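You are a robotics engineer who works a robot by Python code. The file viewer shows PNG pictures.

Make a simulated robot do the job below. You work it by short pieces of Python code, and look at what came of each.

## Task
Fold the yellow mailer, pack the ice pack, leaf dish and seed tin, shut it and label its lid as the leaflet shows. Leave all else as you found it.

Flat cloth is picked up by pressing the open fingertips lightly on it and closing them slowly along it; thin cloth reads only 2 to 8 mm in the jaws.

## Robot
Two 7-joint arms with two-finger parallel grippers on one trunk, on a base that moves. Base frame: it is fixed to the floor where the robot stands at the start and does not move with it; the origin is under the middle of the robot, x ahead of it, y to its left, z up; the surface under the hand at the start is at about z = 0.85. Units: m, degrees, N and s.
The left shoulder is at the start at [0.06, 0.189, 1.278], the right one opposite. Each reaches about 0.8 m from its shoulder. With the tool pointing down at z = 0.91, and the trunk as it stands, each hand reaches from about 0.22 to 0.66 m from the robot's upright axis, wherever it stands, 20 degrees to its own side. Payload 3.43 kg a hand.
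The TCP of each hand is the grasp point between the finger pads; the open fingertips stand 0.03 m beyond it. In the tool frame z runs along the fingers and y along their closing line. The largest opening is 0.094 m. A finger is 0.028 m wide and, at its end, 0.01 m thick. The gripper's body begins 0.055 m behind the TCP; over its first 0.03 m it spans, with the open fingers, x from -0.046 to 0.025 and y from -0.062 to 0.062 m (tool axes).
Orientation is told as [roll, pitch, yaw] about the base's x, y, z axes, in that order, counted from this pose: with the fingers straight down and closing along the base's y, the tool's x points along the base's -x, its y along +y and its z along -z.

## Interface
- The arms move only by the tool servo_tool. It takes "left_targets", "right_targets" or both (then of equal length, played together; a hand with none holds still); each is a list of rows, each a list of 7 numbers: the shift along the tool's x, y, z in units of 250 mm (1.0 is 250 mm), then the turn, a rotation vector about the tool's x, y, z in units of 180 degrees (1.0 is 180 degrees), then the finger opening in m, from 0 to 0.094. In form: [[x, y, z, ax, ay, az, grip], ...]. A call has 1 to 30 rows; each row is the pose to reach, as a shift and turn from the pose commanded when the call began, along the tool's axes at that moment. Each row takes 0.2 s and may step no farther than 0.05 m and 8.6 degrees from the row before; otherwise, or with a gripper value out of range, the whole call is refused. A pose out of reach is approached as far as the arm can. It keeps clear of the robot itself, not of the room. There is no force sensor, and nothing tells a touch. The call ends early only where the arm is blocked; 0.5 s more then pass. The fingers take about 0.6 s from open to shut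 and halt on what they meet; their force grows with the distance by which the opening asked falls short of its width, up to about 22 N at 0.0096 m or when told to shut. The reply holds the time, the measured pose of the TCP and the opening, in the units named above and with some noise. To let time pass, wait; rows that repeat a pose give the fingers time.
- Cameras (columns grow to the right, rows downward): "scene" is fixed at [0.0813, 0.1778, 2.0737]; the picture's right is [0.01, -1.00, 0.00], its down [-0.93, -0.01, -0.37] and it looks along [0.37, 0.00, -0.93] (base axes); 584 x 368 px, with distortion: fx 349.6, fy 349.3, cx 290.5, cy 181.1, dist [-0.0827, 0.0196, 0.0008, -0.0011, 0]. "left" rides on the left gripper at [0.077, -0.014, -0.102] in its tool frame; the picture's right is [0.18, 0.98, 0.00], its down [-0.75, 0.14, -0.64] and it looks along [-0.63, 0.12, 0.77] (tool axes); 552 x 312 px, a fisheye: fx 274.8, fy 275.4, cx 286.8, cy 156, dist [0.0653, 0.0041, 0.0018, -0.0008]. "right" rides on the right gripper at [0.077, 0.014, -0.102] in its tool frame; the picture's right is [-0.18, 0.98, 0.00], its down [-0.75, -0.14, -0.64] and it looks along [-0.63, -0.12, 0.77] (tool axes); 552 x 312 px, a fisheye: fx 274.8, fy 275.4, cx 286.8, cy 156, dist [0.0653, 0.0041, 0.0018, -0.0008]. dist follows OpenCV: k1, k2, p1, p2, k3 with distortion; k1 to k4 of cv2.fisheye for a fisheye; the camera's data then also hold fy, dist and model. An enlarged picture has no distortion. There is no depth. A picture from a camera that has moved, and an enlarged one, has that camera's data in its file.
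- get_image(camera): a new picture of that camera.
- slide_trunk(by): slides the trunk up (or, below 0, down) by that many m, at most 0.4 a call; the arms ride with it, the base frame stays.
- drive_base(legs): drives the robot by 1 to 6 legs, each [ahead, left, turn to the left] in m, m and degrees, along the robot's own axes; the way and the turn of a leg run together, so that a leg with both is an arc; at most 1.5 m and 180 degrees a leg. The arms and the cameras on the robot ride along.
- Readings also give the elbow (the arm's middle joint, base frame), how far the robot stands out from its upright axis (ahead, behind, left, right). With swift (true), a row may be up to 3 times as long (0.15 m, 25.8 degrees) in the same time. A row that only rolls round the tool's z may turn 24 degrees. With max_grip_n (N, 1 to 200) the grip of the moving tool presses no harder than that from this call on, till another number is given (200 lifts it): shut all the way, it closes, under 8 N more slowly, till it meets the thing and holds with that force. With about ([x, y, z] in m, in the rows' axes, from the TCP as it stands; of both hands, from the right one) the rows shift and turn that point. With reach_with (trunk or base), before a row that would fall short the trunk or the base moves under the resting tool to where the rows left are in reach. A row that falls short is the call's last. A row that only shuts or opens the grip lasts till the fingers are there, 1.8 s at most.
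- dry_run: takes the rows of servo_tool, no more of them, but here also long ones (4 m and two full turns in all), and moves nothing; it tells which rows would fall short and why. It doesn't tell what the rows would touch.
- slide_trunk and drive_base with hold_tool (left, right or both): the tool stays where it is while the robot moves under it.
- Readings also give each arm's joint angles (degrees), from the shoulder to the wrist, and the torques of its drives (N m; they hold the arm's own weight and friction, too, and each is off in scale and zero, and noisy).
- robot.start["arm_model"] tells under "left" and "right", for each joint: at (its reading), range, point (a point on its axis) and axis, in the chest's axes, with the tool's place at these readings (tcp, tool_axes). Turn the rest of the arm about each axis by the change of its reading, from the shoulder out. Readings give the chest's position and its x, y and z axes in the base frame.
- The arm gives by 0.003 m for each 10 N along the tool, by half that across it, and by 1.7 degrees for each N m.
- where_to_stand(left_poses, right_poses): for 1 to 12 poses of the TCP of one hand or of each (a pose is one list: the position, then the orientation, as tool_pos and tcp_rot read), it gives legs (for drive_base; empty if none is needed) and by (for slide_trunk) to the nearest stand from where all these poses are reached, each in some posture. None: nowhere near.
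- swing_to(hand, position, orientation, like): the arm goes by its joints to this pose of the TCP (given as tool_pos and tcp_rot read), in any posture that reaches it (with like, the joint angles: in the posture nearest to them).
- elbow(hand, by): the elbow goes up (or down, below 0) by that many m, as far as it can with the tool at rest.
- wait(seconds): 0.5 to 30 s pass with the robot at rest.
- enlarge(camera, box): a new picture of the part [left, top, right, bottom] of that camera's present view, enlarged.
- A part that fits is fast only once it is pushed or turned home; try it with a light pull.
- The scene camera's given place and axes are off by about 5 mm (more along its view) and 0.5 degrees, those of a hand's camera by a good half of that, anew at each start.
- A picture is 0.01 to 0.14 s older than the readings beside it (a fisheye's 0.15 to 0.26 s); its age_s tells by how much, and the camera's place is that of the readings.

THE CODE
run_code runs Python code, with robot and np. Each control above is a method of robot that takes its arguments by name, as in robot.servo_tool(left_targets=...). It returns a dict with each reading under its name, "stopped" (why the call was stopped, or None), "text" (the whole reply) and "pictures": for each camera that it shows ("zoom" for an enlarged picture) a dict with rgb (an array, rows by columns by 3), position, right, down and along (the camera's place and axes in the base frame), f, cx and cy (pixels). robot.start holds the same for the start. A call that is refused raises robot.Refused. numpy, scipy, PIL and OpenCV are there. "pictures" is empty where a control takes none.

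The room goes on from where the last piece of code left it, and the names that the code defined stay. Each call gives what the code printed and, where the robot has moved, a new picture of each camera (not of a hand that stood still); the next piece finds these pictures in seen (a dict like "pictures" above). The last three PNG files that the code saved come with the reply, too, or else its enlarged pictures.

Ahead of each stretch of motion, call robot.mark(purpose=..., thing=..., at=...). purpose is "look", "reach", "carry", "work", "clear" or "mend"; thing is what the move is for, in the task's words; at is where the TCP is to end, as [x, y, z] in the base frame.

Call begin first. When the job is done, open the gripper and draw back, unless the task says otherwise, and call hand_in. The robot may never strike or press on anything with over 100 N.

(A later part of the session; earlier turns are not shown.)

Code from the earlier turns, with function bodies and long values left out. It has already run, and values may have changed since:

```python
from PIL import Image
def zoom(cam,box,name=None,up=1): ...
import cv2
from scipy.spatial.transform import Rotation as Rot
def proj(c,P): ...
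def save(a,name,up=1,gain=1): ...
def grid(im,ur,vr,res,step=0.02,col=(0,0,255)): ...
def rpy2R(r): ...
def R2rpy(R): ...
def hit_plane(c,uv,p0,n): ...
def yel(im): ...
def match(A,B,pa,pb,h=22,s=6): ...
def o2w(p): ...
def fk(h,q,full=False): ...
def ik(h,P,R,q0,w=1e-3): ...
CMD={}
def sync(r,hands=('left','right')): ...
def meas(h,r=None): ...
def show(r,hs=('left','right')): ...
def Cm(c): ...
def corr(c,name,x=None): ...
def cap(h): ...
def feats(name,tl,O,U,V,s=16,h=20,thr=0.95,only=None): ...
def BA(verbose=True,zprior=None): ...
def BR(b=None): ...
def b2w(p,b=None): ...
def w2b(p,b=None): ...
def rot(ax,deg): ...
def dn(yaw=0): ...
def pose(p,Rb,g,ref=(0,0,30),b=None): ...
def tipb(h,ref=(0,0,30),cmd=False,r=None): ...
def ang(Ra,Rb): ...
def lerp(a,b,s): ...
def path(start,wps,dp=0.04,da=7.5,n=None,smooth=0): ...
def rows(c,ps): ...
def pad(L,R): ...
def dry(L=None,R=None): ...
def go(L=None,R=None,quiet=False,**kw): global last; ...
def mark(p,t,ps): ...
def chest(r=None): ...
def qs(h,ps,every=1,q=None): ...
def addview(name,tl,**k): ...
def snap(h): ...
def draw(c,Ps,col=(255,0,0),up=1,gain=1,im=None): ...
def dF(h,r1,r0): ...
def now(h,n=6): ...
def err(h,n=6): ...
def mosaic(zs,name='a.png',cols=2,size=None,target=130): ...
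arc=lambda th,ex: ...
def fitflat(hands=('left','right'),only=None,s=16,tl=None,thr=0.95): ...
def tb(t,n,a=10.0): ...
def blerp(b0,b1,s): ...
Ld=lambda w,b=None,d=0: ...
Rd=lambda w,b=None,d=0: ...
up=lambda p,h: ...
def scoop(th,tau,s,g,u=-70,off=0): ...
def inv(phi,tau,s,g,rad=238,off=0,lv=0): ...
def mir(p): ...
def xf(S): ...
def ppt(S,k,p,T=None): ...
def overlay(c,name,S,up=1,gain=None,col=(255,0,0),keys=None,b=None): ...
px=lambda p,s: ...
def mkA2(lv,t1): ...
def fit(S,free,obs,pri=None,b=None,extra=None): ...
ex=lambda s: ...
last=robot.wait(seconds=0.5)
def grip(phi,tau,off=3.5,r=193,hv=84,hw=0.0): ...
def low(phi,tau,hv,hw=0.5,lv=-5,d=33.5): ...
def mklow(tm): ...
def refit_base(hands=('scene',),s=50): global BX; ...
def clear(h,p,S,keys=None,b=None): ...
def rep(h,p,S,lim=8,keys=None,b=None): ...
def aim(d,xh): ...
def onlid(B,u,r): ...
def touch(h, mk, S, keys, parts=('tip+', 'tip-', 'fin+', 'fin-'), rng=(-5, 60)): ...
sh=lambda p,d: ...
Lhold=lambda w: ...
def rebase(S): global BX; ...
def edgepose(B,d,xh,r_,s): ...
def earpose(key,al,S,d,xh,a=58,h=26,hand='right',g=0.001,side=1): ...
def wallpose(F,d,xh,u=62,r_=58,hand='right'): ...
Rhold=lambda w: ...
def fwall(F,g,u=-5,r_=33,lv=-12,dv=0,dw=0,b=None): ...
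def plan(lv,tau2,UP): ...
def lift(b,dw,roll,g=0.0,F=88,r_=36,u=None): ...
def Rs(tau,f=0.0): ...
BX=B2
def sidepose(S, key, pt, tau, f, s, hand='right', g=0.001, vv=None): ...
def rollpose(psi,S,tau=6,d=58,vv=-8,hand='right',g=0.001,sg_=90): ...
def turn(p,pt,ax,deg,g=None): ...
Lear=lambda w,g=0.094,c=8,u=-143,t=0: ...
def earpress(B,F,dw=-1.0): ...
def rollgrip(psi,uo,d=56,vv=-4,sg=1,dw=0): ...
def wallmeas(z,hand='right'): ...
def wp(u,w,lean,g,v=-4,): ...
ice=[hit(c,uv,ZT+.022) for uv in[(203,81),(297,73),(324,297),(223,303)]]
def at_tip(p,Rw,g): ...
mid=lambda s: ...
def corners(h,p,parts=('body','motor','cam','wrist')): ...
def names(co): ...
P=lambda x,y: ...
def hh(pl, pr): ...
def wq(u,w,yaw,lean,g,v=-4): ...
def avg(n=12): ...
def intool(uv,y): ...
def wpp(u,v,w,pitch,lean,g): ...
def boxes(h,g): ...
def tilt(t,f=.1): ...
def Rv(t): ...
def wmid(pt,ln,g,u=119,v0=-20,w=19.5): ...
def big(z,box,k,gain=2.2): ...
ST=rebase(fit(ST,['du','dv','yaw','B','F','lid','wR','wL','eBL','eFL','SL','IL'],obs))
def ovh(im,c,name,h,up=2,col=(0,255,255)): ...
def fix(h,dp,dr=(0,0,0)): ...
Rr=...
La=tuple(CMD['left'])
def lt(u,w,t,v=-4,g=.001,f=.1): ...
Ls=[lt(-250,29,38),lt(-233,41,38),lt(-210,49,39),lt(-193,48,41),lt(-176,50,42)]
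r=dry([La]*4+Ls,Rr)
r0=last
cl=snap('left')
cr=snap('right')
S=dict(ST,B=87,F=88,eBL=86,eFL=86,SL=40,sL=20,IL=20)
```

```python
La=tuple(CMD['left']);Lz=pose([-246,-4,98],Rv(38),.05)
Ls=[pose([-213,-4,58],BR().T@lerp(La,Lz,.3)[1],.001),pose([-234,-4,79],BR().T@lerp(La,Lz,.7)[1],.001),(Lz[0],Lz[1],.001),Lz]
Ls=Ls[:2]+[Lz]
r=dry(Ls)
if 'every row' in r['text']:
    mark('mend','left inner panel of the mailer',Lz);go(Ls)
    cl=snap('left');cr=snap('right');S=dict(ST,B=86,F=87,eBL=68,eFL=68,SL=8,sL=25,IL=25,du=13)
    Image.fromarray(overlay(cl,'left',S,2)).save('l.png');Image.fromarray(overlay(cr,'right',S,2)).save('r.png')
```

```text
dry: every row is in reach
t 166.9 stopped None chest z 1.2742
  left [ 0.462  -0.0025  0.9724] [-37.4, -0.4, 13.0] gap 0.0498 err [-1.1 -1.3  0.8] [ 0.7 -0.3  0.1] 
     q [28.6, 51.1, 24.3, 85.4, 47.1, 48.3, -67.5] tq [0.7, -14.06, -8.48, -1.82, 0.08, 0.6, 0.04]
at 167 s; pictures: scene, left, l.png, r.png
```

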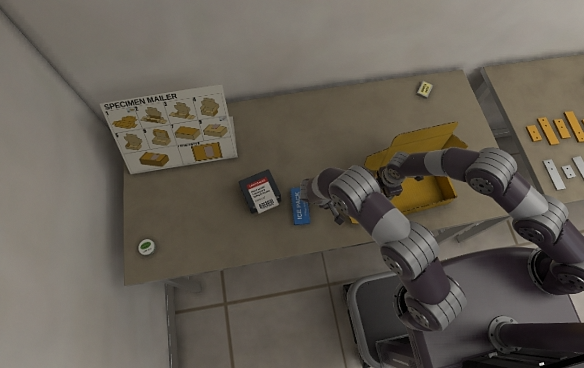

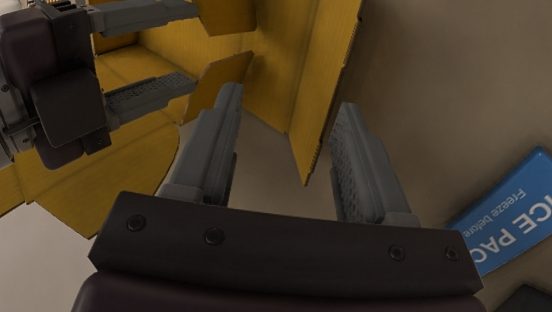

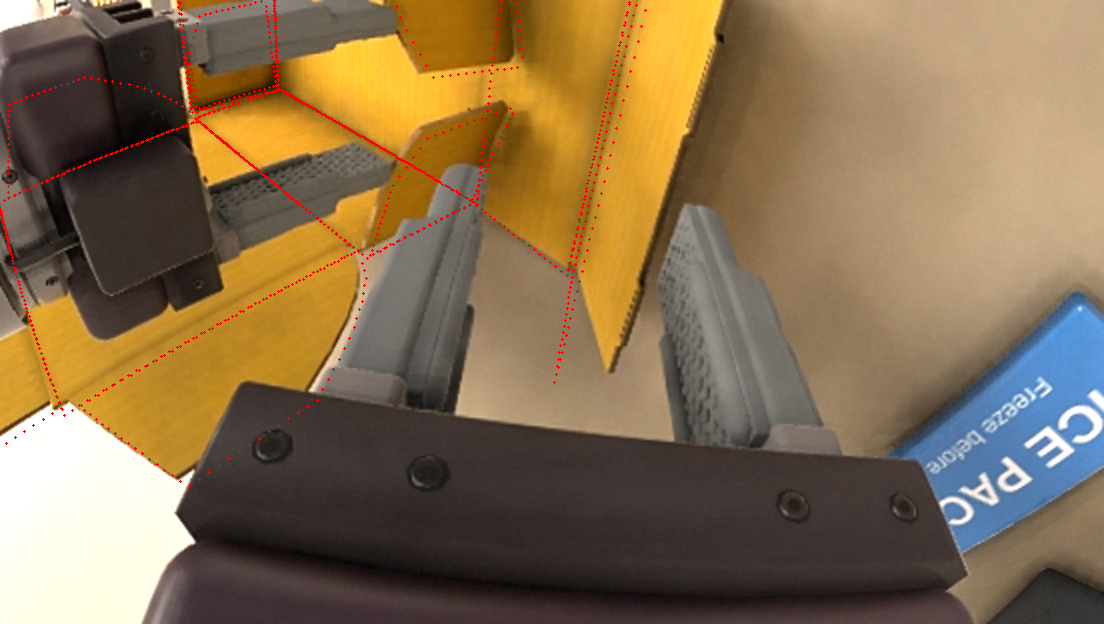

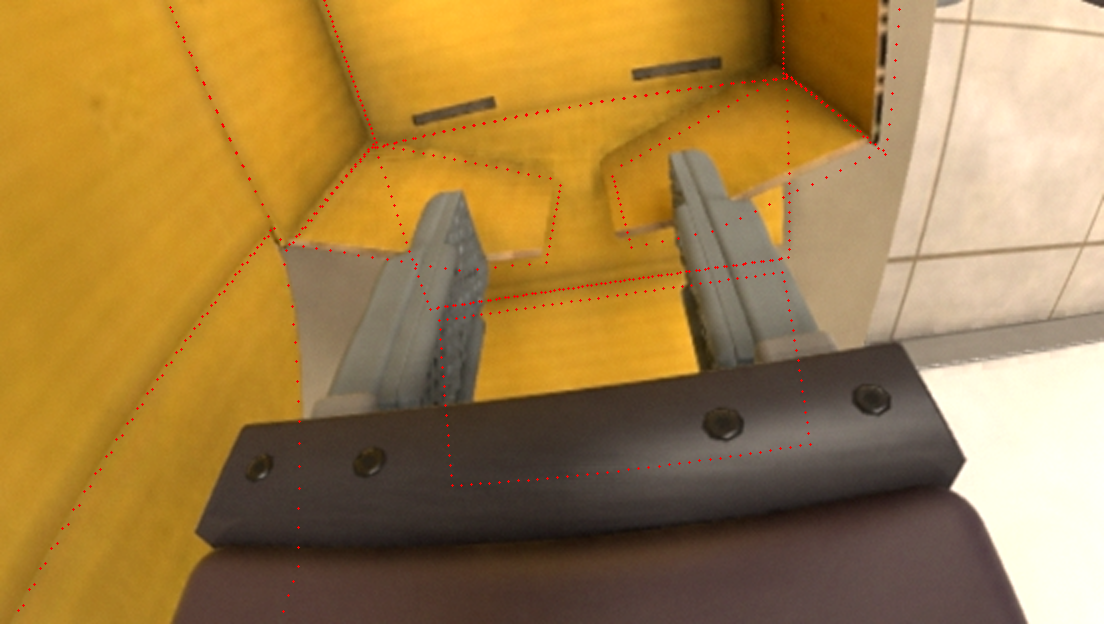

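```python
obs=[(cl,'left',P(368,248),'eBL',(-121.5,155.5)),(cl,'left',P(422,128),'eBL',(-198.5,139.6)),(cl,'left',P(503,103),'eBL',(-198.5,88.5)),(cl,'left',P(418,72),'eFL',(-198.5,-139.6)),(cl,'left',P(577,272),'SL',(-202,82)),(cl,'left',P(610,372),'IL',(-283,75.4)),(cl,'left',P(177,478),'wL',(-181.5,286)),(cl,'left',P(278,88),'base',(117,79,2)),(cl,'left',P(720,38),'IL',(-283,-59)),
(cr,'right',P(414,122),'base',(-118.5,60,2)),(cr,'right',P(495,102),'base',(-118.5,26,2)),(cr,'right',P(633,76),'base',(-118.5,-26,2)),(cr,'right',P(721,64),'base',(-118.5,-60,2)),(cr,'right',P(876,143),'F',(-122,-157)),(cr,'right',P(285,245),'eBL',(-121.5,155.5)),(cr,'right',P(540,254),'eBL',(-198.5,139.6)),(cr,'right',P(618,235),'eFL',(-198.5,-139.6))]
ST=rebase(fit(dict(S,sL=18,IL=18),['du','dv','yaw','B','F','eBL','eFL','SL','IL'],obs));print(BX,tipb('right',cmd=True),tipb('left',cmd=True))
print(ppt(ST,'IL',(-283,0)),ppt(ST,'IL',(-208,0)),ppt(ST,'eBL',(-174,152)),ppt(ST,'eBL',(-198.5,139.6)),ppt(ST,'eFL',(-174,-152)),ppt(ST,'eFL',(-198.5,-139.6)))
```

```text
{'du': 15.4, 'dv': 1.8, 'yaw': 0.0, 'B': 87.5, 'F': 86.1, 'eBL': 70.0, 'eFL': 71.5, 'SL': 0.1, 'IL': 26.7} res [2.5 1.4 1.5 2.7 1.8 0.6 1.8 2.1 1.7 1.1 1.2 0.8 1.6 2.4 2.2 3.1 1.1]
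{'c': array([ 0.5314, -0.2727]), 'a': 12.939623802030871} [-134.3917   -1.8211   72.5   ] [-261.392    -5.8113   98.    ]
[[-260.8594    0.       55.9703]] [[-207.7015    0.        3.0625]] [[-139.4262   34.7465   74.0514]] [[-147.7917   11.2082   62.6507]] [[-138.198   -36.2119   75.2459]] [[-145.9903  -12.1885   64.4678]]
at 167 s; pictures: none, as the robot has not moved
```

```python
def pin(th,t,du=0,d=40,g=0.,v=-5):
    hg=np.array([-124+du-83*np.cos(np.radians(th)),v,2+83*np.sin(np.radians(th))]);ax=np.array([np.sin(np.radians(t)),0,-np.cos(np.radians(t))])
    return pose(hg-ax*d,Rv(t),g)
Ls=[pose([-272,-5,82],Rv(39),.05),pose([-257,-5,63],Rv(40),.05),pose([-240,-5,46],Rv(41),.05),pin(3,41,g=.045),pin(3,41)]
for p in Ls: print(w2b(p[0]+p[1]@[0,0,.03]).round(0),rep('left',p,ST,10),corners('left',p,('body','bar')))
L2=[pin(3,41,-8),pin(3,41,-17)];Ra=tuple(CMD['right']);R2=[Ra,(Ra[0],Ra[1],.049)]
print(corners('left',L2[-1],('body','bar')),w2b(np.array(ice)).round(0));qs('left',Ls+L2,2);r=dry(Ls+L2)
if 'every row' in r['text']:
    mark('reach','left inner panel of the mailer',Ls[-1]);go(Ls,quiet=True);print(last['left_finger_gap'])
    mark('work','left ears of the mailer',L2[-1]);go(L2,R2)
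    cl=snap('left');cr=snap('right');S=dict(ST,eBL=88,eFL=88,SL=3,sL=23,IL=23,du=-17)
    Image.fromarray(overlay(cl,'left',S,2)).save('l.png');Image.fromarray(overlay(cr,'right',S,2)).save('r.png')
```

```text
[-272.   -5.   82.]  {'body': array([-375.,   20.,  121.]), 'bar': array([-372.,   15.,  110.])}
[-257.   -5.   63.]  {'body': array([-360.,   20.,  100.]), 'bar': array([-358.,   15.,   90.])}
[-240.   -5.   46.]  {'body': array([-344.,   20.,   82.]), 'bar': array([-341.,   15.,   71.])}
[-233.   -5.   37.]  {'body': array([-337.,   20.,   72.]), 'bar': array([-334.,   15.,   61.])}
[-233.   -5.   37.] fin+/IL:-9 tip+/IL:-5 fin-/IL:4 tip-/IL:5 {'body': array([-337.,   20.,   72.]), 'bar': array([-334.,   15.,   61.])}
{'body': array([-354.,   20.,   72.]), 'bar': array([-351.,   15.,   61.])} [[-434.  109.   22.]
 [-378.  101.   22.]
 [-397.  -36.   22.]
 [-454.  -26.   22.]]
left 0 [ 30.  57.  23.  81.  46.  51. -67.] 0.0 0.0
left 2 [ 27.  62.  25.  77.  51.  49. -71.] 0.0 0.0
left 4 [ 26.  63.  25.  77.  53.  49. -71.] 0.0 0.0
left 6 [ 28.  64.  24.  75.  50.  50. -71.] 0.0 0.0
dry: every row is in reach
0.0068
t 169.5 stopped None chest z 1.2752
  left [ 0.4642 -0.012   0.909 ] [-40.9, 0.2, 13.2] gap 0.0068 err [-1.9 -1.2 -0.2] [0.1 0.2 0.3] 
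     q [28.5, 63.4, 24.9, 75.6, 50.5, 49.7, -71.0] tq [1.96, -15.12, -8.41, -2.43, -0.17, 0.08, -0.03]
  right [ 0.5019 -0.1426  0.9553] [-0.1, -0.2, 103.2] gap 0.0482 err [ 2.3 -0.5  2.8] [ 0.2 -0.1  0.3] 
     q [-38.9, 70.6, -7.9, 84.5, 0.1, 32.4, -53.6] tq [1.04, -15.38, -6.69, -0.51, -0.29, 0.12, 0.06]
at 170 s; pictures: scene, right, left, l.png, r.png
```

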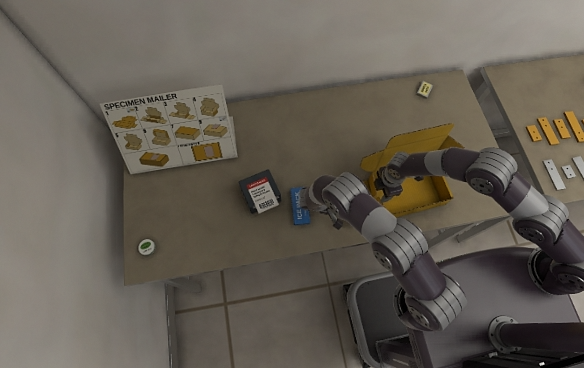

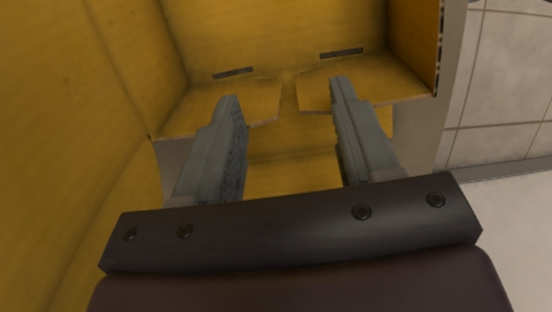

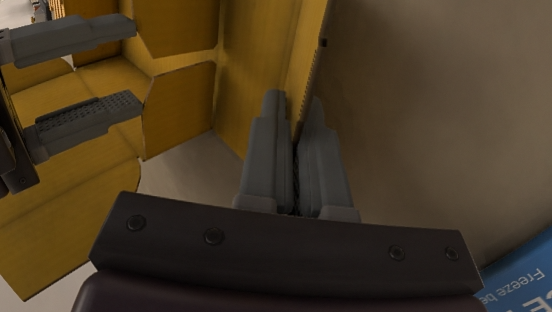

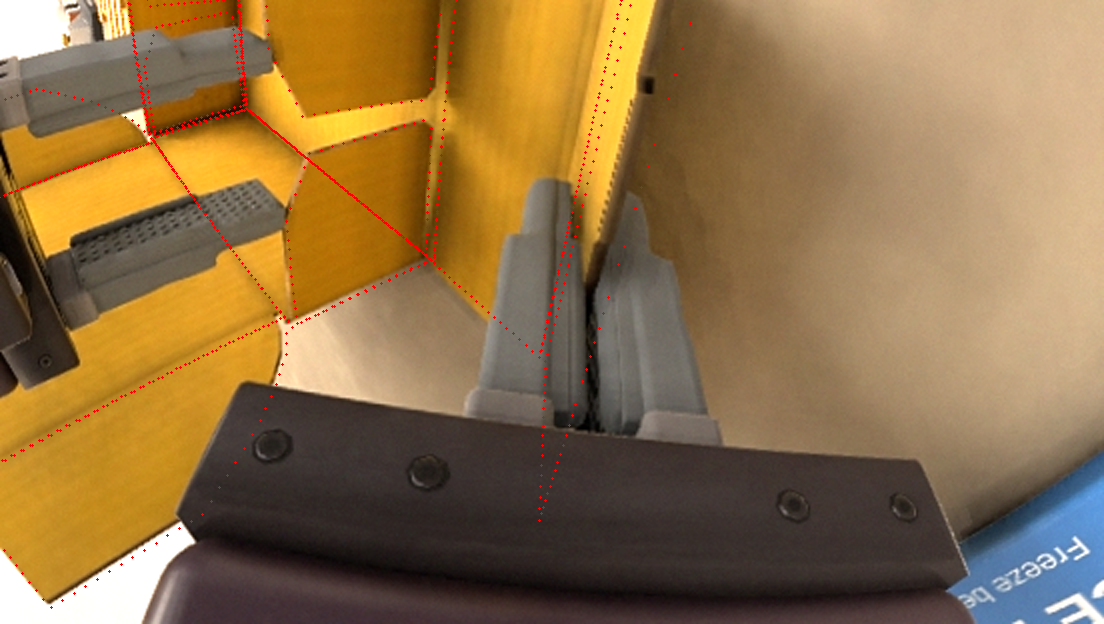

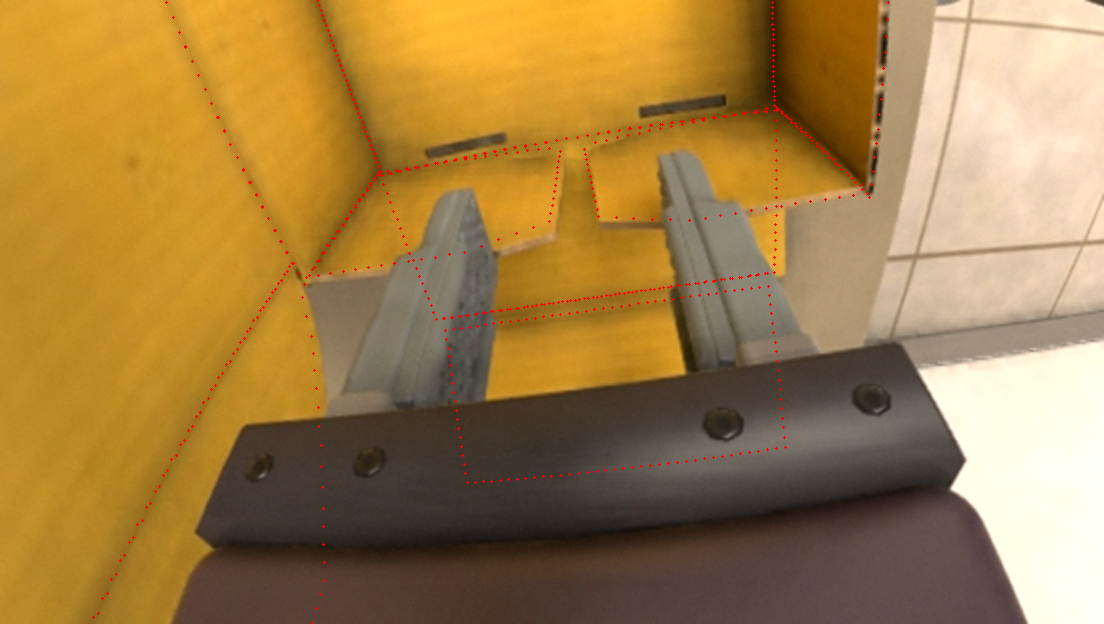

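```python
ST=rebase(dict(ST,du=-17,eBL=87,eFL=86,SL=3,sL=23,IL=23));print(tipb('right',cmd=True),tipb('left',cmd=True))
arc=[(14,41),(26,40),(38,38),(50,35),(60,32),(69,29.5),(77,27)]
Ls=[pin(th,t) for th,t in arc]
Ra=tuple(CMD['right']);pv=b2w([-124,0,75]);vax=BR()[:,1]
Rr=[Ra,Ra,Ra]+[turn(Ra,pv,vax,a) for a in(2,6,10.5,14)]
for l,r_1,(th,t) in zip(Ls,Rr,arc): print(th,w2b(l[0]+l[1]@[0,0,.03]).round(0),hh((l[0],l[1],.007),r_1),rep('right',r_1,dict(ST,SL=th,sL=(90-t-th)/2,IL=(90-t-th)/2),9))
qs('left',Ls,2);qs('right',Rr,3);dry(Ls,Rr)
```

```text
[-117.3917   -1.8211   72.5   ] [-233.1286   -5.       36.5323]
14 [-231.   -5.   52.] 79 tip+/eFL:-4 tip-/eBL:-2
26 [-224.   -5.   69.] 71 tip+/eFL:-4 tip-/eBL:-2
38 [-214.   -5.   85.] 57 tip+/eFL:-4 tip-/eBL:-2
50 [-200.   -5.   98.] 42 tip+/eFL:-4 tip-/eBL:-2
60 [-187.   -5.  108.] 33 tip+/eFL:-4 tip-/eBL:-2
69 [-173.   -5.  114.] 27 tip+/eFL:-4 tip-/eBL:-2
77 [-161.   -5.  119.] 21 tip+/eFL:-4 tip-/eBL:-2 tip+/SL:8 tip-/SL:8
left 0 [ 28.  61.  25.  77.  50.  50. -70.] 0.0 0.0
left 2 [ 25.  53.  26.  84.  51.  47. -68.] 0.0 0.0
left 4 [ 18.  45.  27.  91.  53.  40. -64.] 0.0 0.0
left 6 [ 12.  40.  27.  96.  53.  34. -59.] 0.0 0.0
right 0 [-39.  72.  -8.  83.   0.  33. -53.] 0.0 0.0
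right 3 [-38.  71.  -8.  85.   3.  31. -57.] 0.0 0.0
right 6 [-33.  67.  -3.  90.  34.  22. -90.] 0.0 0.0
dry: every row is in reach
at 170 s; pictures: scene
```

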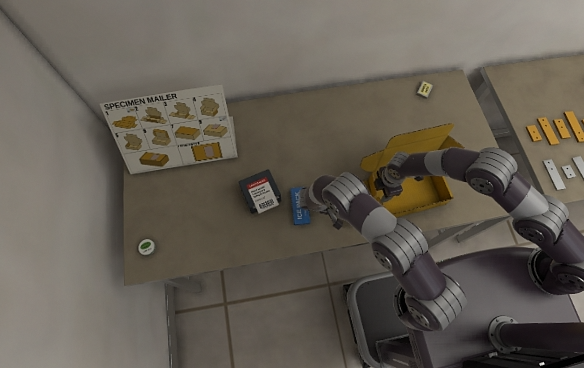

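```python
mark('work','left side wall of the mailer',Ls[-1]);r0=last;go(Ls,Rr,max_grip_n=12);print(dF('left',last,r0).round(1),dF('right',last,r0).round(1))
cl=snap('left');cr=snap('right');S=dict(ST,SL=77,sL=-7,IL=-7)
Image.fromarray(overlay(cl,'left',S,2)).save('l.png');Image.fromarray(overlay(cr,'right',S,2)).save('r.png')
```

```text
t 171.4 stopped None chest z 1.2751
  left [ 0.4841 -0.0891  0.9955] [-26.2, -0.3, 13.2] gap 0.0077 err [ 0.4 -1.9  0.3] [ 0.8 -0.1  0.3] 
     q [11.2, 38.6, 28.1, 96.3, 53.7, 32.8, -58.6] tq [0.77, -15.3, -9.36, -2.36, 0.09, 1.69, -0.08]
  right [ 0.5032 -0.1487  0.9528] [-0.1, -14.1, 103.2] gap 0.0484 err [ 2.2 -0.3  2.7] [ 0.1 -0.1  0.2] 
     q [-33.3, 66.4, -3.9, 91.2, 33.6, 22.1, -90.0] tq [0.88, -12.87, -5.85, -0.33, -0.26, -0.31, -0.01]
[ 4.9 -1.5  5.1] [-1.9  1.9 -6.7]
at 171 s; pictures: scene, right, left, l.png, r.png
```

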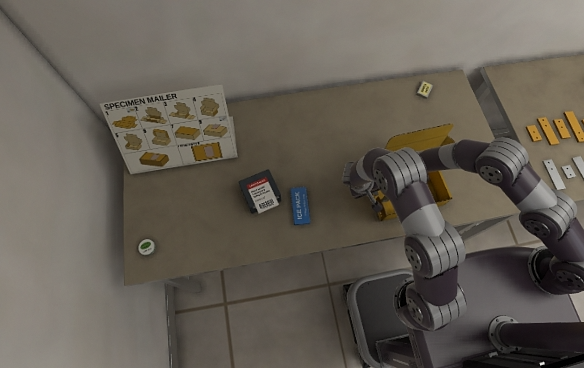

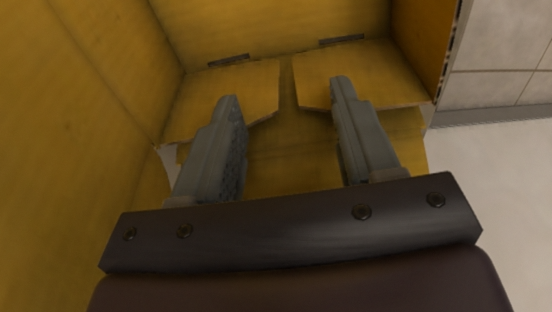

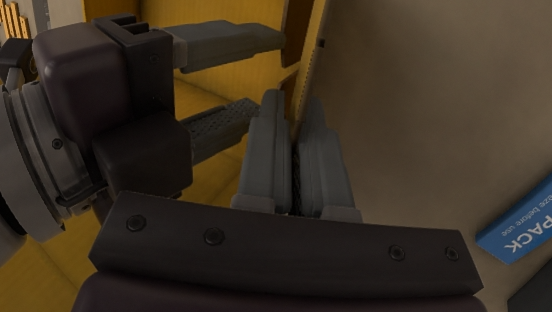

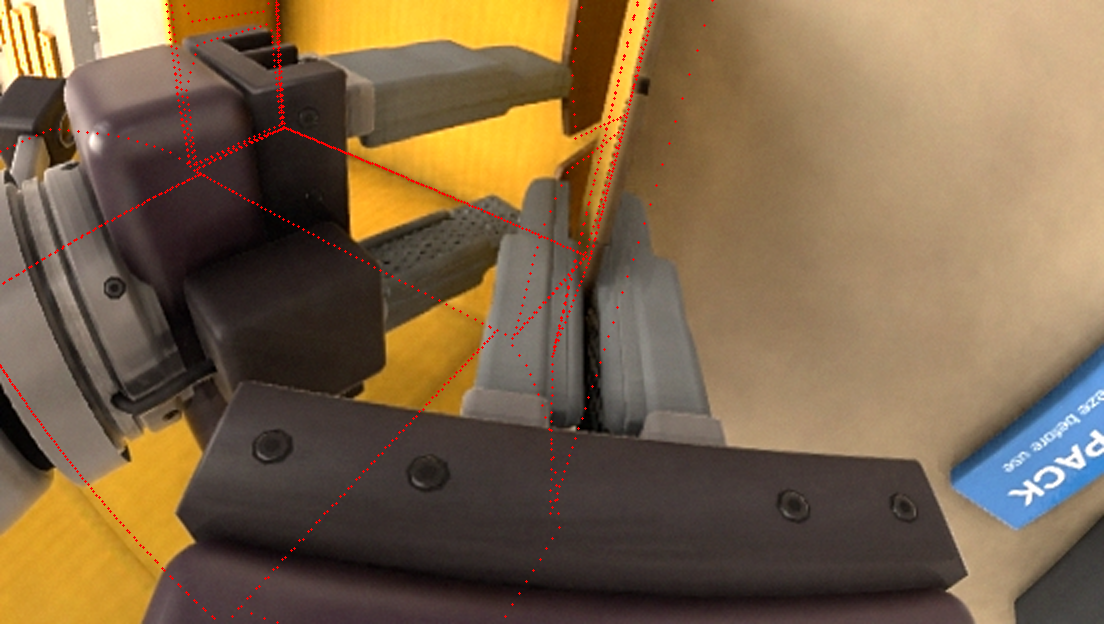

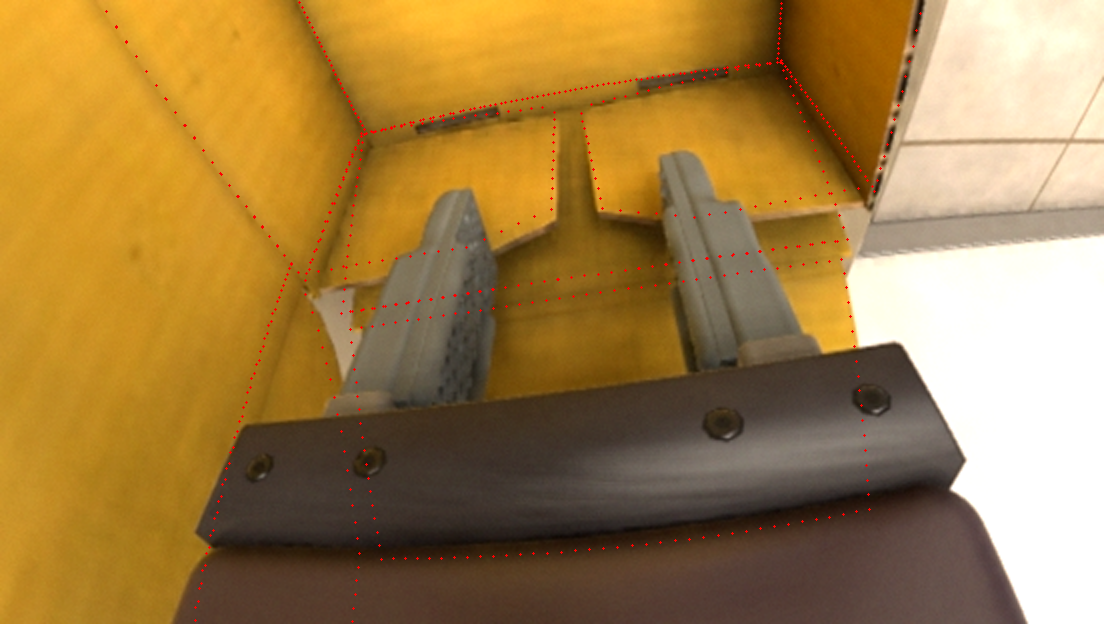

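```python
def lv(u,w,t,g,v=-5): return pose([u,v,w],Rv(t),g/1000)
Ls=[lv(-171,117,29,8),lv(-196,117,33,40),lv(-222,131,35,58),lv(-250,138,35,58),lv(-272,128,35,58),lv(-280,116,35,58)]
def rp(u,v,w,ln,g): return pose([u,v,w],rot('v',ln)@dn(90),g/1000)
Ra=tuple(CMD['right']);print(tipb('right',cmd=True))
Rr=[Ra,Ra,rp(-112,-3,88,12,48),rp(-84,-16,100,8,46),rp(-45,-38,102,4,44),rp(-5,-62,100,0,42),rp(30,-80,92,0,40),rp(48,-83,70,0,40),rp(50,-82,50,0,34),rp(50,-81.5,50,0,0)]
for i,p in enumerate(Rr): print(rep('right',p,dict(ST,SL=40,sL=12,IL=12,F=85),10),hh(Ls[min(i,5)],p))
qs('left',Ls,2);qs('right',Rr,2);r=dry(Ls,Rr)
if 'every row' in r['text']:
    mark('reach','front wall of the mailer, to hold it',Rr[-1]);go(Ls,Rr,max_grip_n=14)
    cl=snap('left');cr=snap('right');S=dict(ST,SL=38,sL=12,IL=12,F=89,B=85,eBL=80,eFL=82)
    Image.fromarray(overlay(cl,'left',S,2)).save('l.png');Image.fromarray(overlay(cr,'right',S,2)).save('r.png')
```

```text
[-118.1928   -1.8211   70.9756]
tip+/eFL:-4 tip-/eBL:-2 32
tip+/eFL:-4 tip-/eBL:-2 41
 61
 108
 163
 206
 240
 255
fin+/F:8 256
fin+/F:-7 tip+/F:-6 fin-/F:2 tip-/F:3 256
left 0 [ 15.  41.  28.  94.  53.  37. -61.] 0.0 0.0
left 2 [ 25.  44.  25.  90.  47.  47. -63.] 0.0 0.0
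left 4 [ 31.  48.  22.  85.  40.  51. -62.] 0.0 0.0
left 5 [ 32.  50.  22.  83.  40.  51. -63.] 0.0 0.0
right 0 [-33.  67.  -4.  91.  34.  22. -90.] 0.0 0.0
right 2 [-34.  65.  -5.  93.  27.  23. -83.] 0.0 0.0
right 4 [-32.  56.  -2. 106.  11.  18. -71.] 0.0 0.0
right 6 [-27.  51.   3. 119.   0.   7. -65.] 0.0 0.0
right 8 [-24.  57.   5. 116.   1.   1. -69.] 0.0 0.0
right 9 [-24.  57.   5. 116.   1.   2. -69.] 0.0 0.0
dry: every row is in reach
t 174.8 stopped None chest z 1.2752
  left [0.4549 0.0294 0.9912] [-34.8, -0.2, 12.9] gap 0.058 err [-1.3 -3.1  0.6] [ 0.2 -0.2 -0. ] 
     q [31.6, 48.6, 23.5, 84.4, 40.6, 49.8, -63.5] tq [0.59, -13.75, -8.5, -2.29, 0.2, 0.51, 0.04]
  right [ 0.4605 -0.324   0.9278] [-0.2, 0.0, 103.0] gap 0.007 err [ 1.1 -0.9 -2.2] [ 0.  -0.2  0.1] 
     q [-23.9, 55.4, 8.3, 115.1, -6.6, 0.9, -61.8] tq [0.62, -13.87, -5.63, 1.16, 0.07, 0.01, 0.07]
at 175 s; pictures: scene, right, left, l.png, r.png
```

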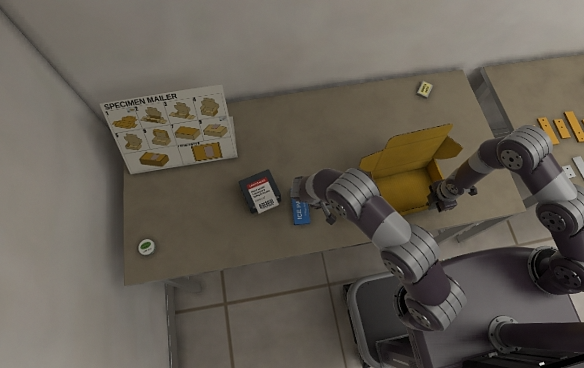

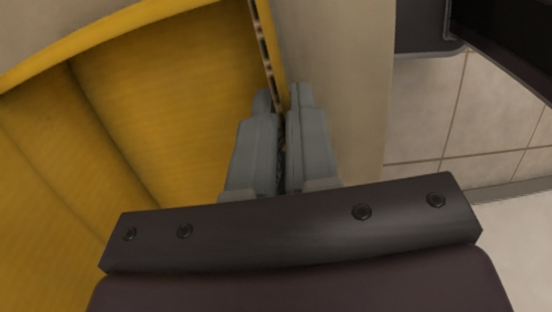

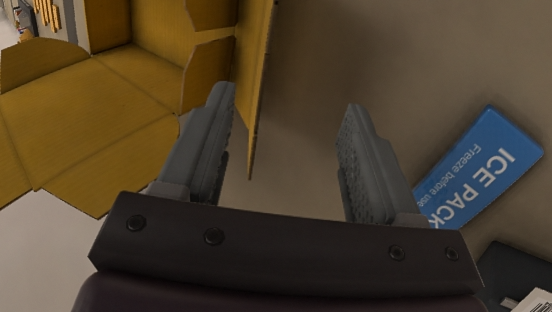

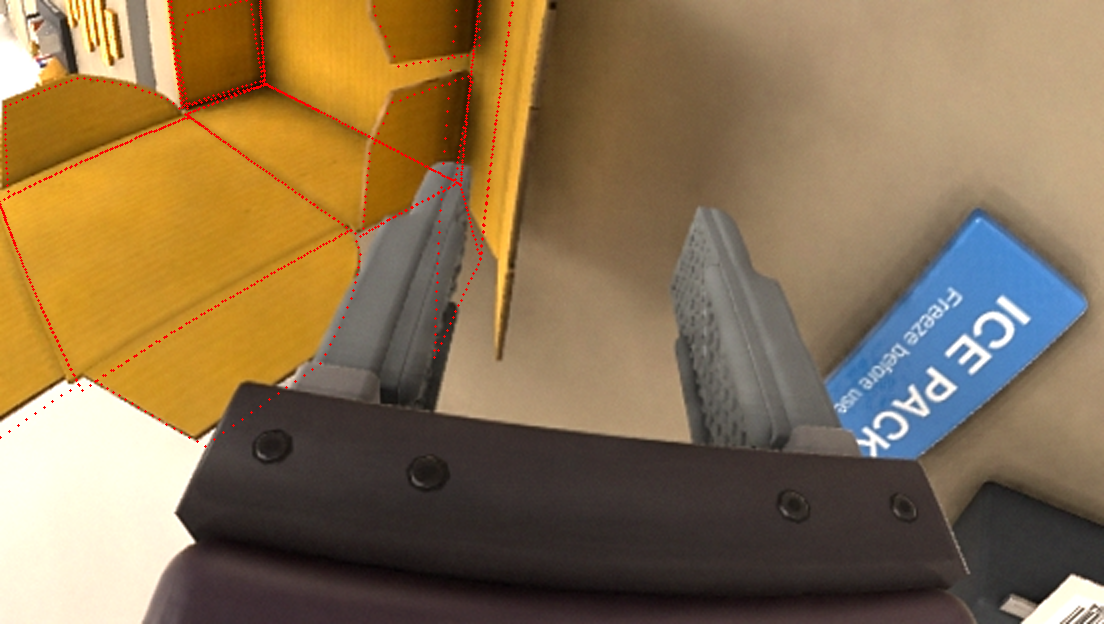

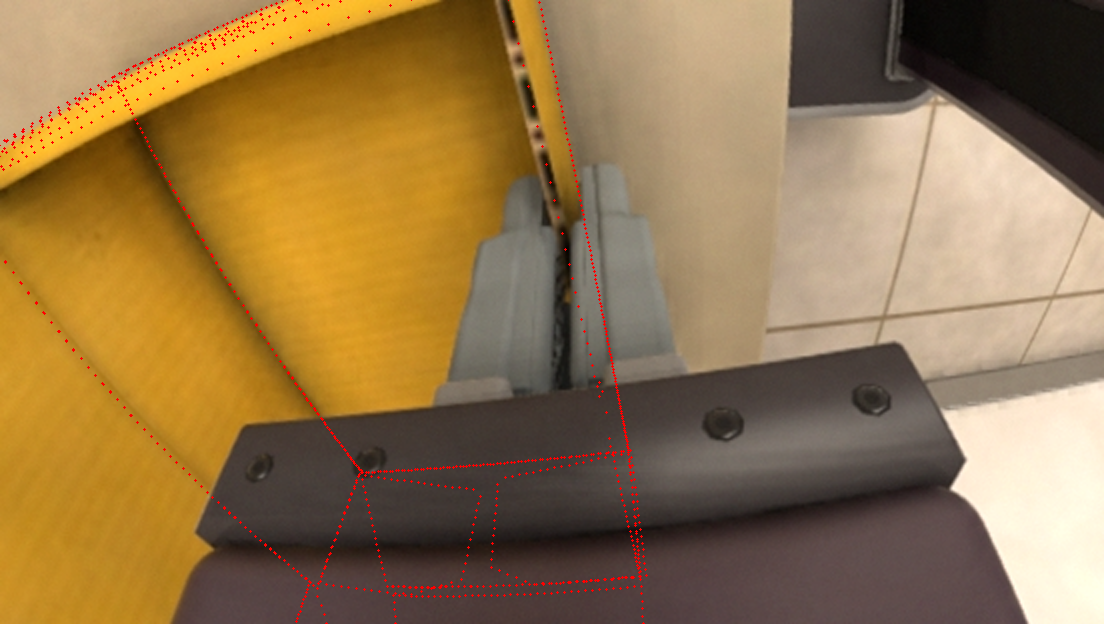

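```python
zl=zoom('left',[160,0,300,190]);save(zl['rgb'],'a.png',2,2.0)
obs=[(cl,'left',P(358,232),'eBL',(-121.5,155.5)),(cl,'left',P(391,91),'eBL',(-198.5,139.6)),(cl,'left',P(466,73),'eBL',(-198.5,88.5)),(cl,'left',P(397,63),'eFL',(-198.5,-139.6)),(cl,'left',P(469,50),'eFL',(-198.5,-88.5)),(cl,'left',P(497,262),'SL',(-202,82)),(cl,'left',P(499,358),'IL',(-283,75.4)),(cl,'left',P(263,84),'base',(117,79,2)),(cl,'left',P(533,107),'IL',(-283,-27)),
(cr,'right',P(137,122),'base',(117,79,2))]
S=fit(dict(S,sL=7,IL=7),['du','dv','B','eBL','eFL','SL','IL'],obs,pri={'du':4,'dv':4});print(ppt(S,'IL',(-283,0)),ppt(S,'IL',(-208,0)))
```

```text
{'du': -5.0, 'dv': -1.8, 'B': 86.2, 'eBL': 85.7, 'eFL': 87.5, 'SL': 33.7, 'IL': 10.1} res [5.3 0.6 2.1 0.9 0.8 1.7 2.9 5.8 2.  7.9]
[[-245.8133   -1.774   106.3975]] [[-198.4527   -1.774    48.2428]]
at 175 s; pictures: a.png
```

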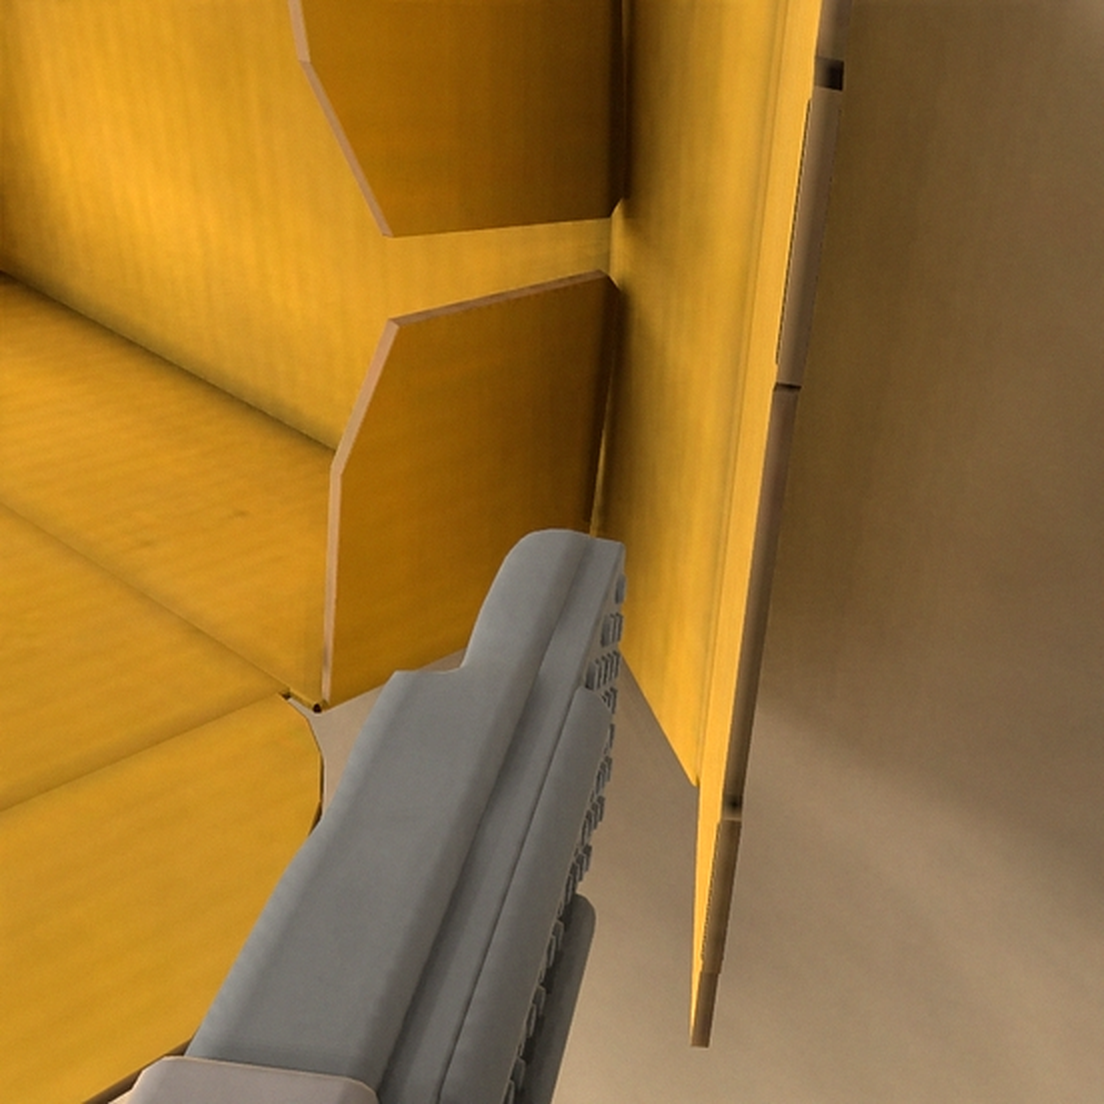

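```python
zs=zoom('scene',[335,115,475,225]);Image.fromarray(overlay(zs,'scene',S,2)).save('s.png')
```

```text
at 175 s; pictures: s.png
```

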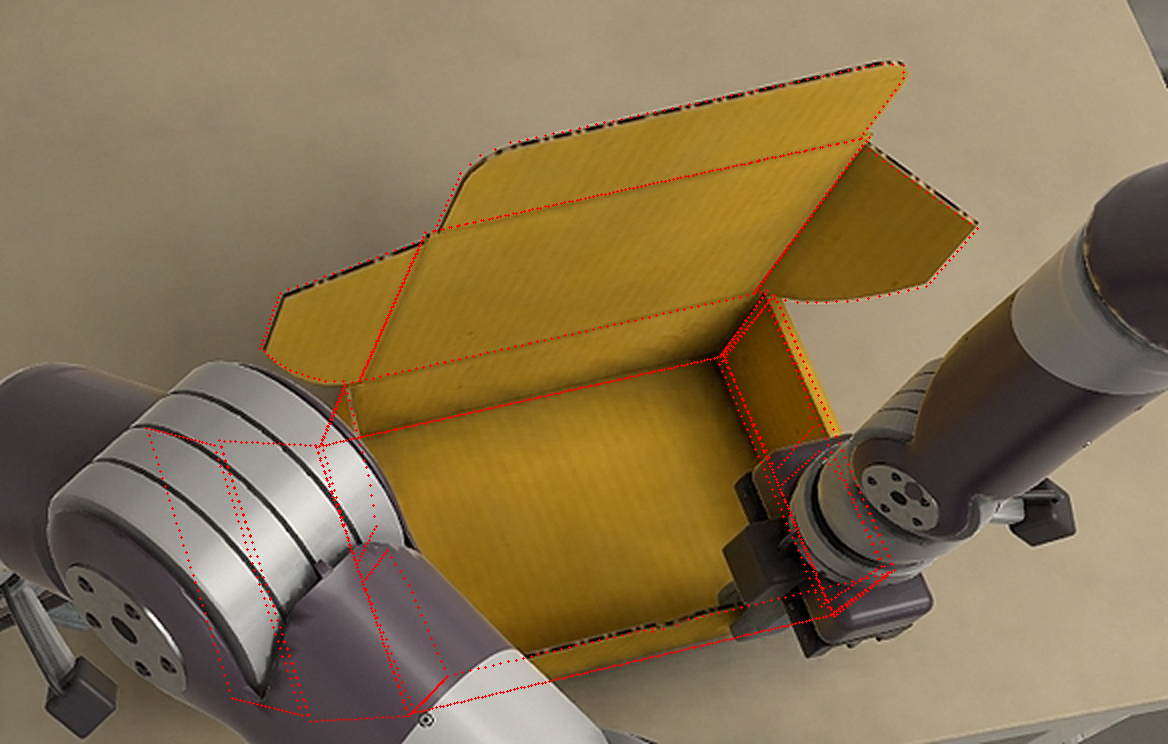

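```python
ST=rebase(dict(S,du=-4,dv=-1,F=89,B=85.5,eBL=86,eFL=87));print(tipb('left',cmd=True),tipb('right',cmd=True))
def RL(t,pt): return rot('v',-t)@rot('u',pt)@dn(0)
def pushL(sl,psi,t,pt,g,d=55,vv=-4):
    s=dict(ST,SL=sl,sL=psi/2,IL=psi/2,eBL=89,eFL=89);R_,t_=xf(s)['IL'];C=ppt(s,'IL',(-208-d,vv,1))[0];n=-R_[:,2];Rb=RL(t,pt)
    ref=(0,-(g/2+(8 if psi<60 else 4 if psi<100 else 0)),30)
    return touch('left',lambda o:pose(C+n*o,Rb,g/1000,ref=ref),s,['IL'],parts=('tip-','fin-'),rng=(-10,45)),s
sq=[(34,17,35,0,58),(46,24,32,0,58),(58,29,27,0,58),(69,33,21,0,58),(80,37,14,0,58),(89,43,7,1,62),(90,62,1,5,70),(90,84,0,12,76),(89,106,0,19,72),(88,127,-1,25,60),(88,145,-3,28,48)]
Ls=[lv(-296,103,35,58),lv(-296,88,35,58)]
for i,a in enumerate(sq):
    p,s=pushL(*a,vv=-4+min(9,max(0,i-6)*3));Ls.append(p);print(a,w2b(p[0]+p[1]@[0,0,.03]).round(0),rep('left',p,s,9),hh(p,tuple(CMD['right'])))
for p in Ls[:2]: print(rep('left',p,ST,20))
qs('left',Ls);dry(Ls)
```

```text
[-276.   -4.  116.] [ 54.  -80.5  50. ]
(34, 17, 35, 0, 58) [-266.   -4.   64.] fin-/IL:0 tip-/IL:6 252
(46, 24, 32, 0, 58) [-234.   -4.   93.] tip-/IL:-0 fin-/IL:1 215
(58, 29, 27, 0, 58) [-205.   -4.  111.] tip-/IL:0 fin-/IL:3 184
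(69, 33, 21, 0, 58) [-178.   -4.  121.] tip-/IL:0 fin-/IL:6 155
(80, 37, 14, 0, 58) [-150.   -4.  125.] tip-/IL:0 126
(89, 43, 7, 1, 62) [-127.   -4.  122.] tip-/IL:0 95
(90, 62, 1, 5, 70) [-113.   -4.  113.] tip-/IL:-0 70
(90, 84, 0, 12, 76) [-108.   -1.   94.] tip-/IL:0 59
(89, 106, 0, 19, 72) [-102.    2.   73.] tip-/IL:-0 52
(88, 127, -1, 25, 60) [-104.    5.   54.] tip-/IL:-0 fin+/sL:3 fin+/SL:3 tip+/sL:6 tip+/SL:6 fin+/eFL:8 fin+/IL:8 52
(88, 145, -3, 28, 48) [-108.    5.   41.] tip-/IL:-0 fin+/sL:0 fin+/SL:0 tip+/SL:4 fin+/eFL:5 fin+/eBL:5 fin+/IL:6 car+/SL:7 car+/sL:7 tip+/eBL:7 tip+/eFL:7 car+/IL:9 56


left 0 [ 34.  53.  22.  80.  38.  52. -63.] 0.0 0.0
left 1 [ 34.  56.  22.  78.  39.  51. -64.] 0.0 0.0
left 2 [ 31.  58.  24.  78.  43.  47. -66.] 0.0 0.0
left 3 [ 25.  49.  26.  86.  46.  43. -64.] 0.0 0.0
left 4 [ 19.  42.  27.  92.  47.  37. -59.] 0.0 0.0
left 5 [ 12.  38.  26.  97.  45.  30. -51.] 0.0 0.0
left 6 [  3.  37.  23. 101.  38.  23. -37.] 0.0 0.0
left 7 [ -5.  39.  19. 104.  23.  17. -15.] 0.0 0.0
left 8 [-11.  38.  22. 104.  -1.  10.  15.] 0.0 0.0
left 9 [-14.  21.  58.  83. -27.   7.  42.] 0.0 0.0
left 10 [-16.   7.  91.  57. -42.   9.  59.] 0.0 0.0
left 11 [ -17.   10.   94.   56. -111.   10.  129.] 0.0 0.0
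left 12 [ -19.   14.   94.   56. -127.   15.  145.] 0.0 0.0
dry: every row is in reach
at 175 s; pictures: scene
```

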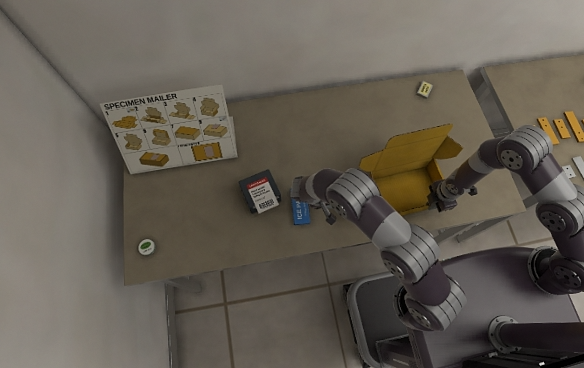

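```python
def qtraj(h,ps,start=None,sub=3,q=None):
    c,A=chest();q=np.array(last[h+'_joint angles']) if q is None else q;out=[];a=start or tuple(CMD[h])
    for b_ in ps:
        for k in range(1,sub+1):
            p=lerp(a,b_,k/sub);q,e,ea=ik(h,A.T@(p[0]-c),A.T@p[1],q,w=0.01)
        out.append(q.copy());a=b_
    return np.array(out)
base=Ls[:8];q8=qtraj('left',base)[-1];print(q8.round(0))
def relean(p,t,pt):
    tip=w2b(p[0]+p[1]@[0,0,.03]);return pose(tip,RL(t,pt),p[2])
for ts in[(1,0,0,-1),(2,2,3,2),(3,3,4,4),(3,4,5,5),(2,1,2,1),(0,-2,-3,-3),(4,5,6,7)]:
    ps=[relean(p,t,pt) for p,t,pt in zip(Ls[8:12],ts,(5,12,19,25))];print(ts,qtraj('left',ps,base[-1],q=q8)[:,[2,4,5]].round(0).tolist())
print(robot.start['arm_model']['left'] if 0 else '')
```

```text
[ -5.  39.  19. 104.  23.  17. -15.]
(1, 0, 0, -1) [[18.0, -1.0, 10.0], [54.0, -32.0, 6.0], [89.0, -47.0, 8.0], [94.0, -111.0, 10.0]]
(2, 2, 3, 2) [[17.0, 5.0, 9.0], [50.0, -20.0, 3.0], [89.0, -33.0, 5.0], [94.0, -133.0, 8.0]]
(3, 3, 4, 4) [[17.0, 12.0, 9.0], [40.0, 18.0, -0.0], [58.0, 9.0, -9.0], [62.0, 10.0, -20.0]]
(3, 4, 5, 5) [[17.0, 12.0, 9.0], [49.0, 27.0, 2.0], [59.0, 1.0, -9.0], [62.0, 6.0, -20.0]]
(2, 1, 2, 1) [[17.0, 5.0, 9.0], [53.0, -26.0, 5.0], [89.0, -39.0, 6.0], [94.0, -125.0, 8.0]]
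(0, -2, -3, -3) [[20.0, -7.0, 11.0], [55.0, -39.0, 9.0], [87.0, -56.0, 11.0], [94.0, -102.0, 12.0]]
(4, 5, 6, 7) [[18.0, 18.0, 9.0], [53.0, 36.0, 4.0], [86.0, 42.0, 1.0], [88.0, -1.0, -11.0]]
at 175 s; pictures: none, as the robot has not moved
```

```python
sq=[(34,17,35,0,58),(46,24,31,0,58),(58,29,25,0,58),(69,33,19,0,58),(80,37,13,0,58),(89,43,7,0,62),(90,62,3,3.5,70),(90,84,3,11,76),(89,106,3.5,18.5,72),(88,127,2,25,60),(88,145,-2,28,48)]
Ls=[lv(-294,102,35,58),lv(-289,80,35,58)]
for i,a in enumerate(sq):
    p,s=pushL(*a,vv=-4+min(9,max(0,i-6)*3));Ls.append(p)
def lw(u,w,t,g,v=5,pt=28): return pose([u,v,w],RL(t,pt),g/1000)
Ls+=[lw(-110,29,-4,44),lw(-112,21,-4,42)]
Ls=[(p[0],p[1],q[2]) for p,q in zip(Ls,[Ls[0]]+Ls[:-1])]+[Ls[-1]]   # the fingers lead the arm by a row
print(rep('left',Ls[1],ST,20),rep('left',Ls[-1],dict(ST,SL=90,sL=78,IL=78),8));print(qtraj('left',Ls)[:,[2,4,5]].round(0).tolist())
r=dry(Ls)
if 'every row' in r['text']:
    mark('work','left side wall of the mailer: up and rolled over',Ls[-1]);r0=last;go(Ls);print(tipb('left'),dF('left',last,r0).round(1))
    cl=snap('left');cr=snap('right');S=dict(ST,SL=89,sL=78,IL=78,eBL=89,eFL=89)
    Image.fromarray(overlay(cl,'left',S,2)).save('l.png');zs=zoom('scene',[335,115,475,225]);Image.fromarray(overlay(zs,'scene',S,2)).save('s.png')
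```

```text
tip-/IL:16 tip-/IL:-2 fin+/eBL:1 fin+/eFL:1 fin+/SL:1 fin+/sL:1 fin-/IL:3 car+/SL:3 car+/sL:3 car+/eFL:3 tip+/eBL:3 tip+/eFL:5 bar/sL:6 bar/IL:6 tip+/SL:6 fin+/IL:7 bar/SL:8
[[22.0, 38.0, 52.0], [23.0, 40.0, 50.0], [24.0, 43.0, 47.0], [26.0, 45.0, 42.0], [27.0, 45.0, 35.0], [26.0, 43.0, 28.0], [23.0, 36.0, 23.0], [19.0, 22.0, 19.0], [18.0, 11.0, 12.0], [22.0, -4.0, -3.0], [25.0, 6.0, -17.0], [28.0, 12.0, -29.0], [29.0, 20.0, -35.0], [29.0, 23.0, -35.0], [29.0, 23.0, -36.0], [29.0, 23.0, -36.0]]
dry: every row is in reach
t 178.5 stopped None chest z 1.2699
  left [ 0.4929 -0.1498  0.8974] [4.8, -28.0, 10.9] gap 0.0438 err [ 0.7 -2.7 -0. ] [ 0.2 -0.   0.2] 
     q [-19.3, 48.0, 39.1, 98.2, 25.3, -33.2, -4.1] tq [0.67, -12.19, -6.11, -0.49, -0.19, -0.42, 0.01]
[-109.3714    5.0718   21.0045] [-0.9  2.  -2.6]
at 179 s; pictures: scene, left, l.png, s.png
```

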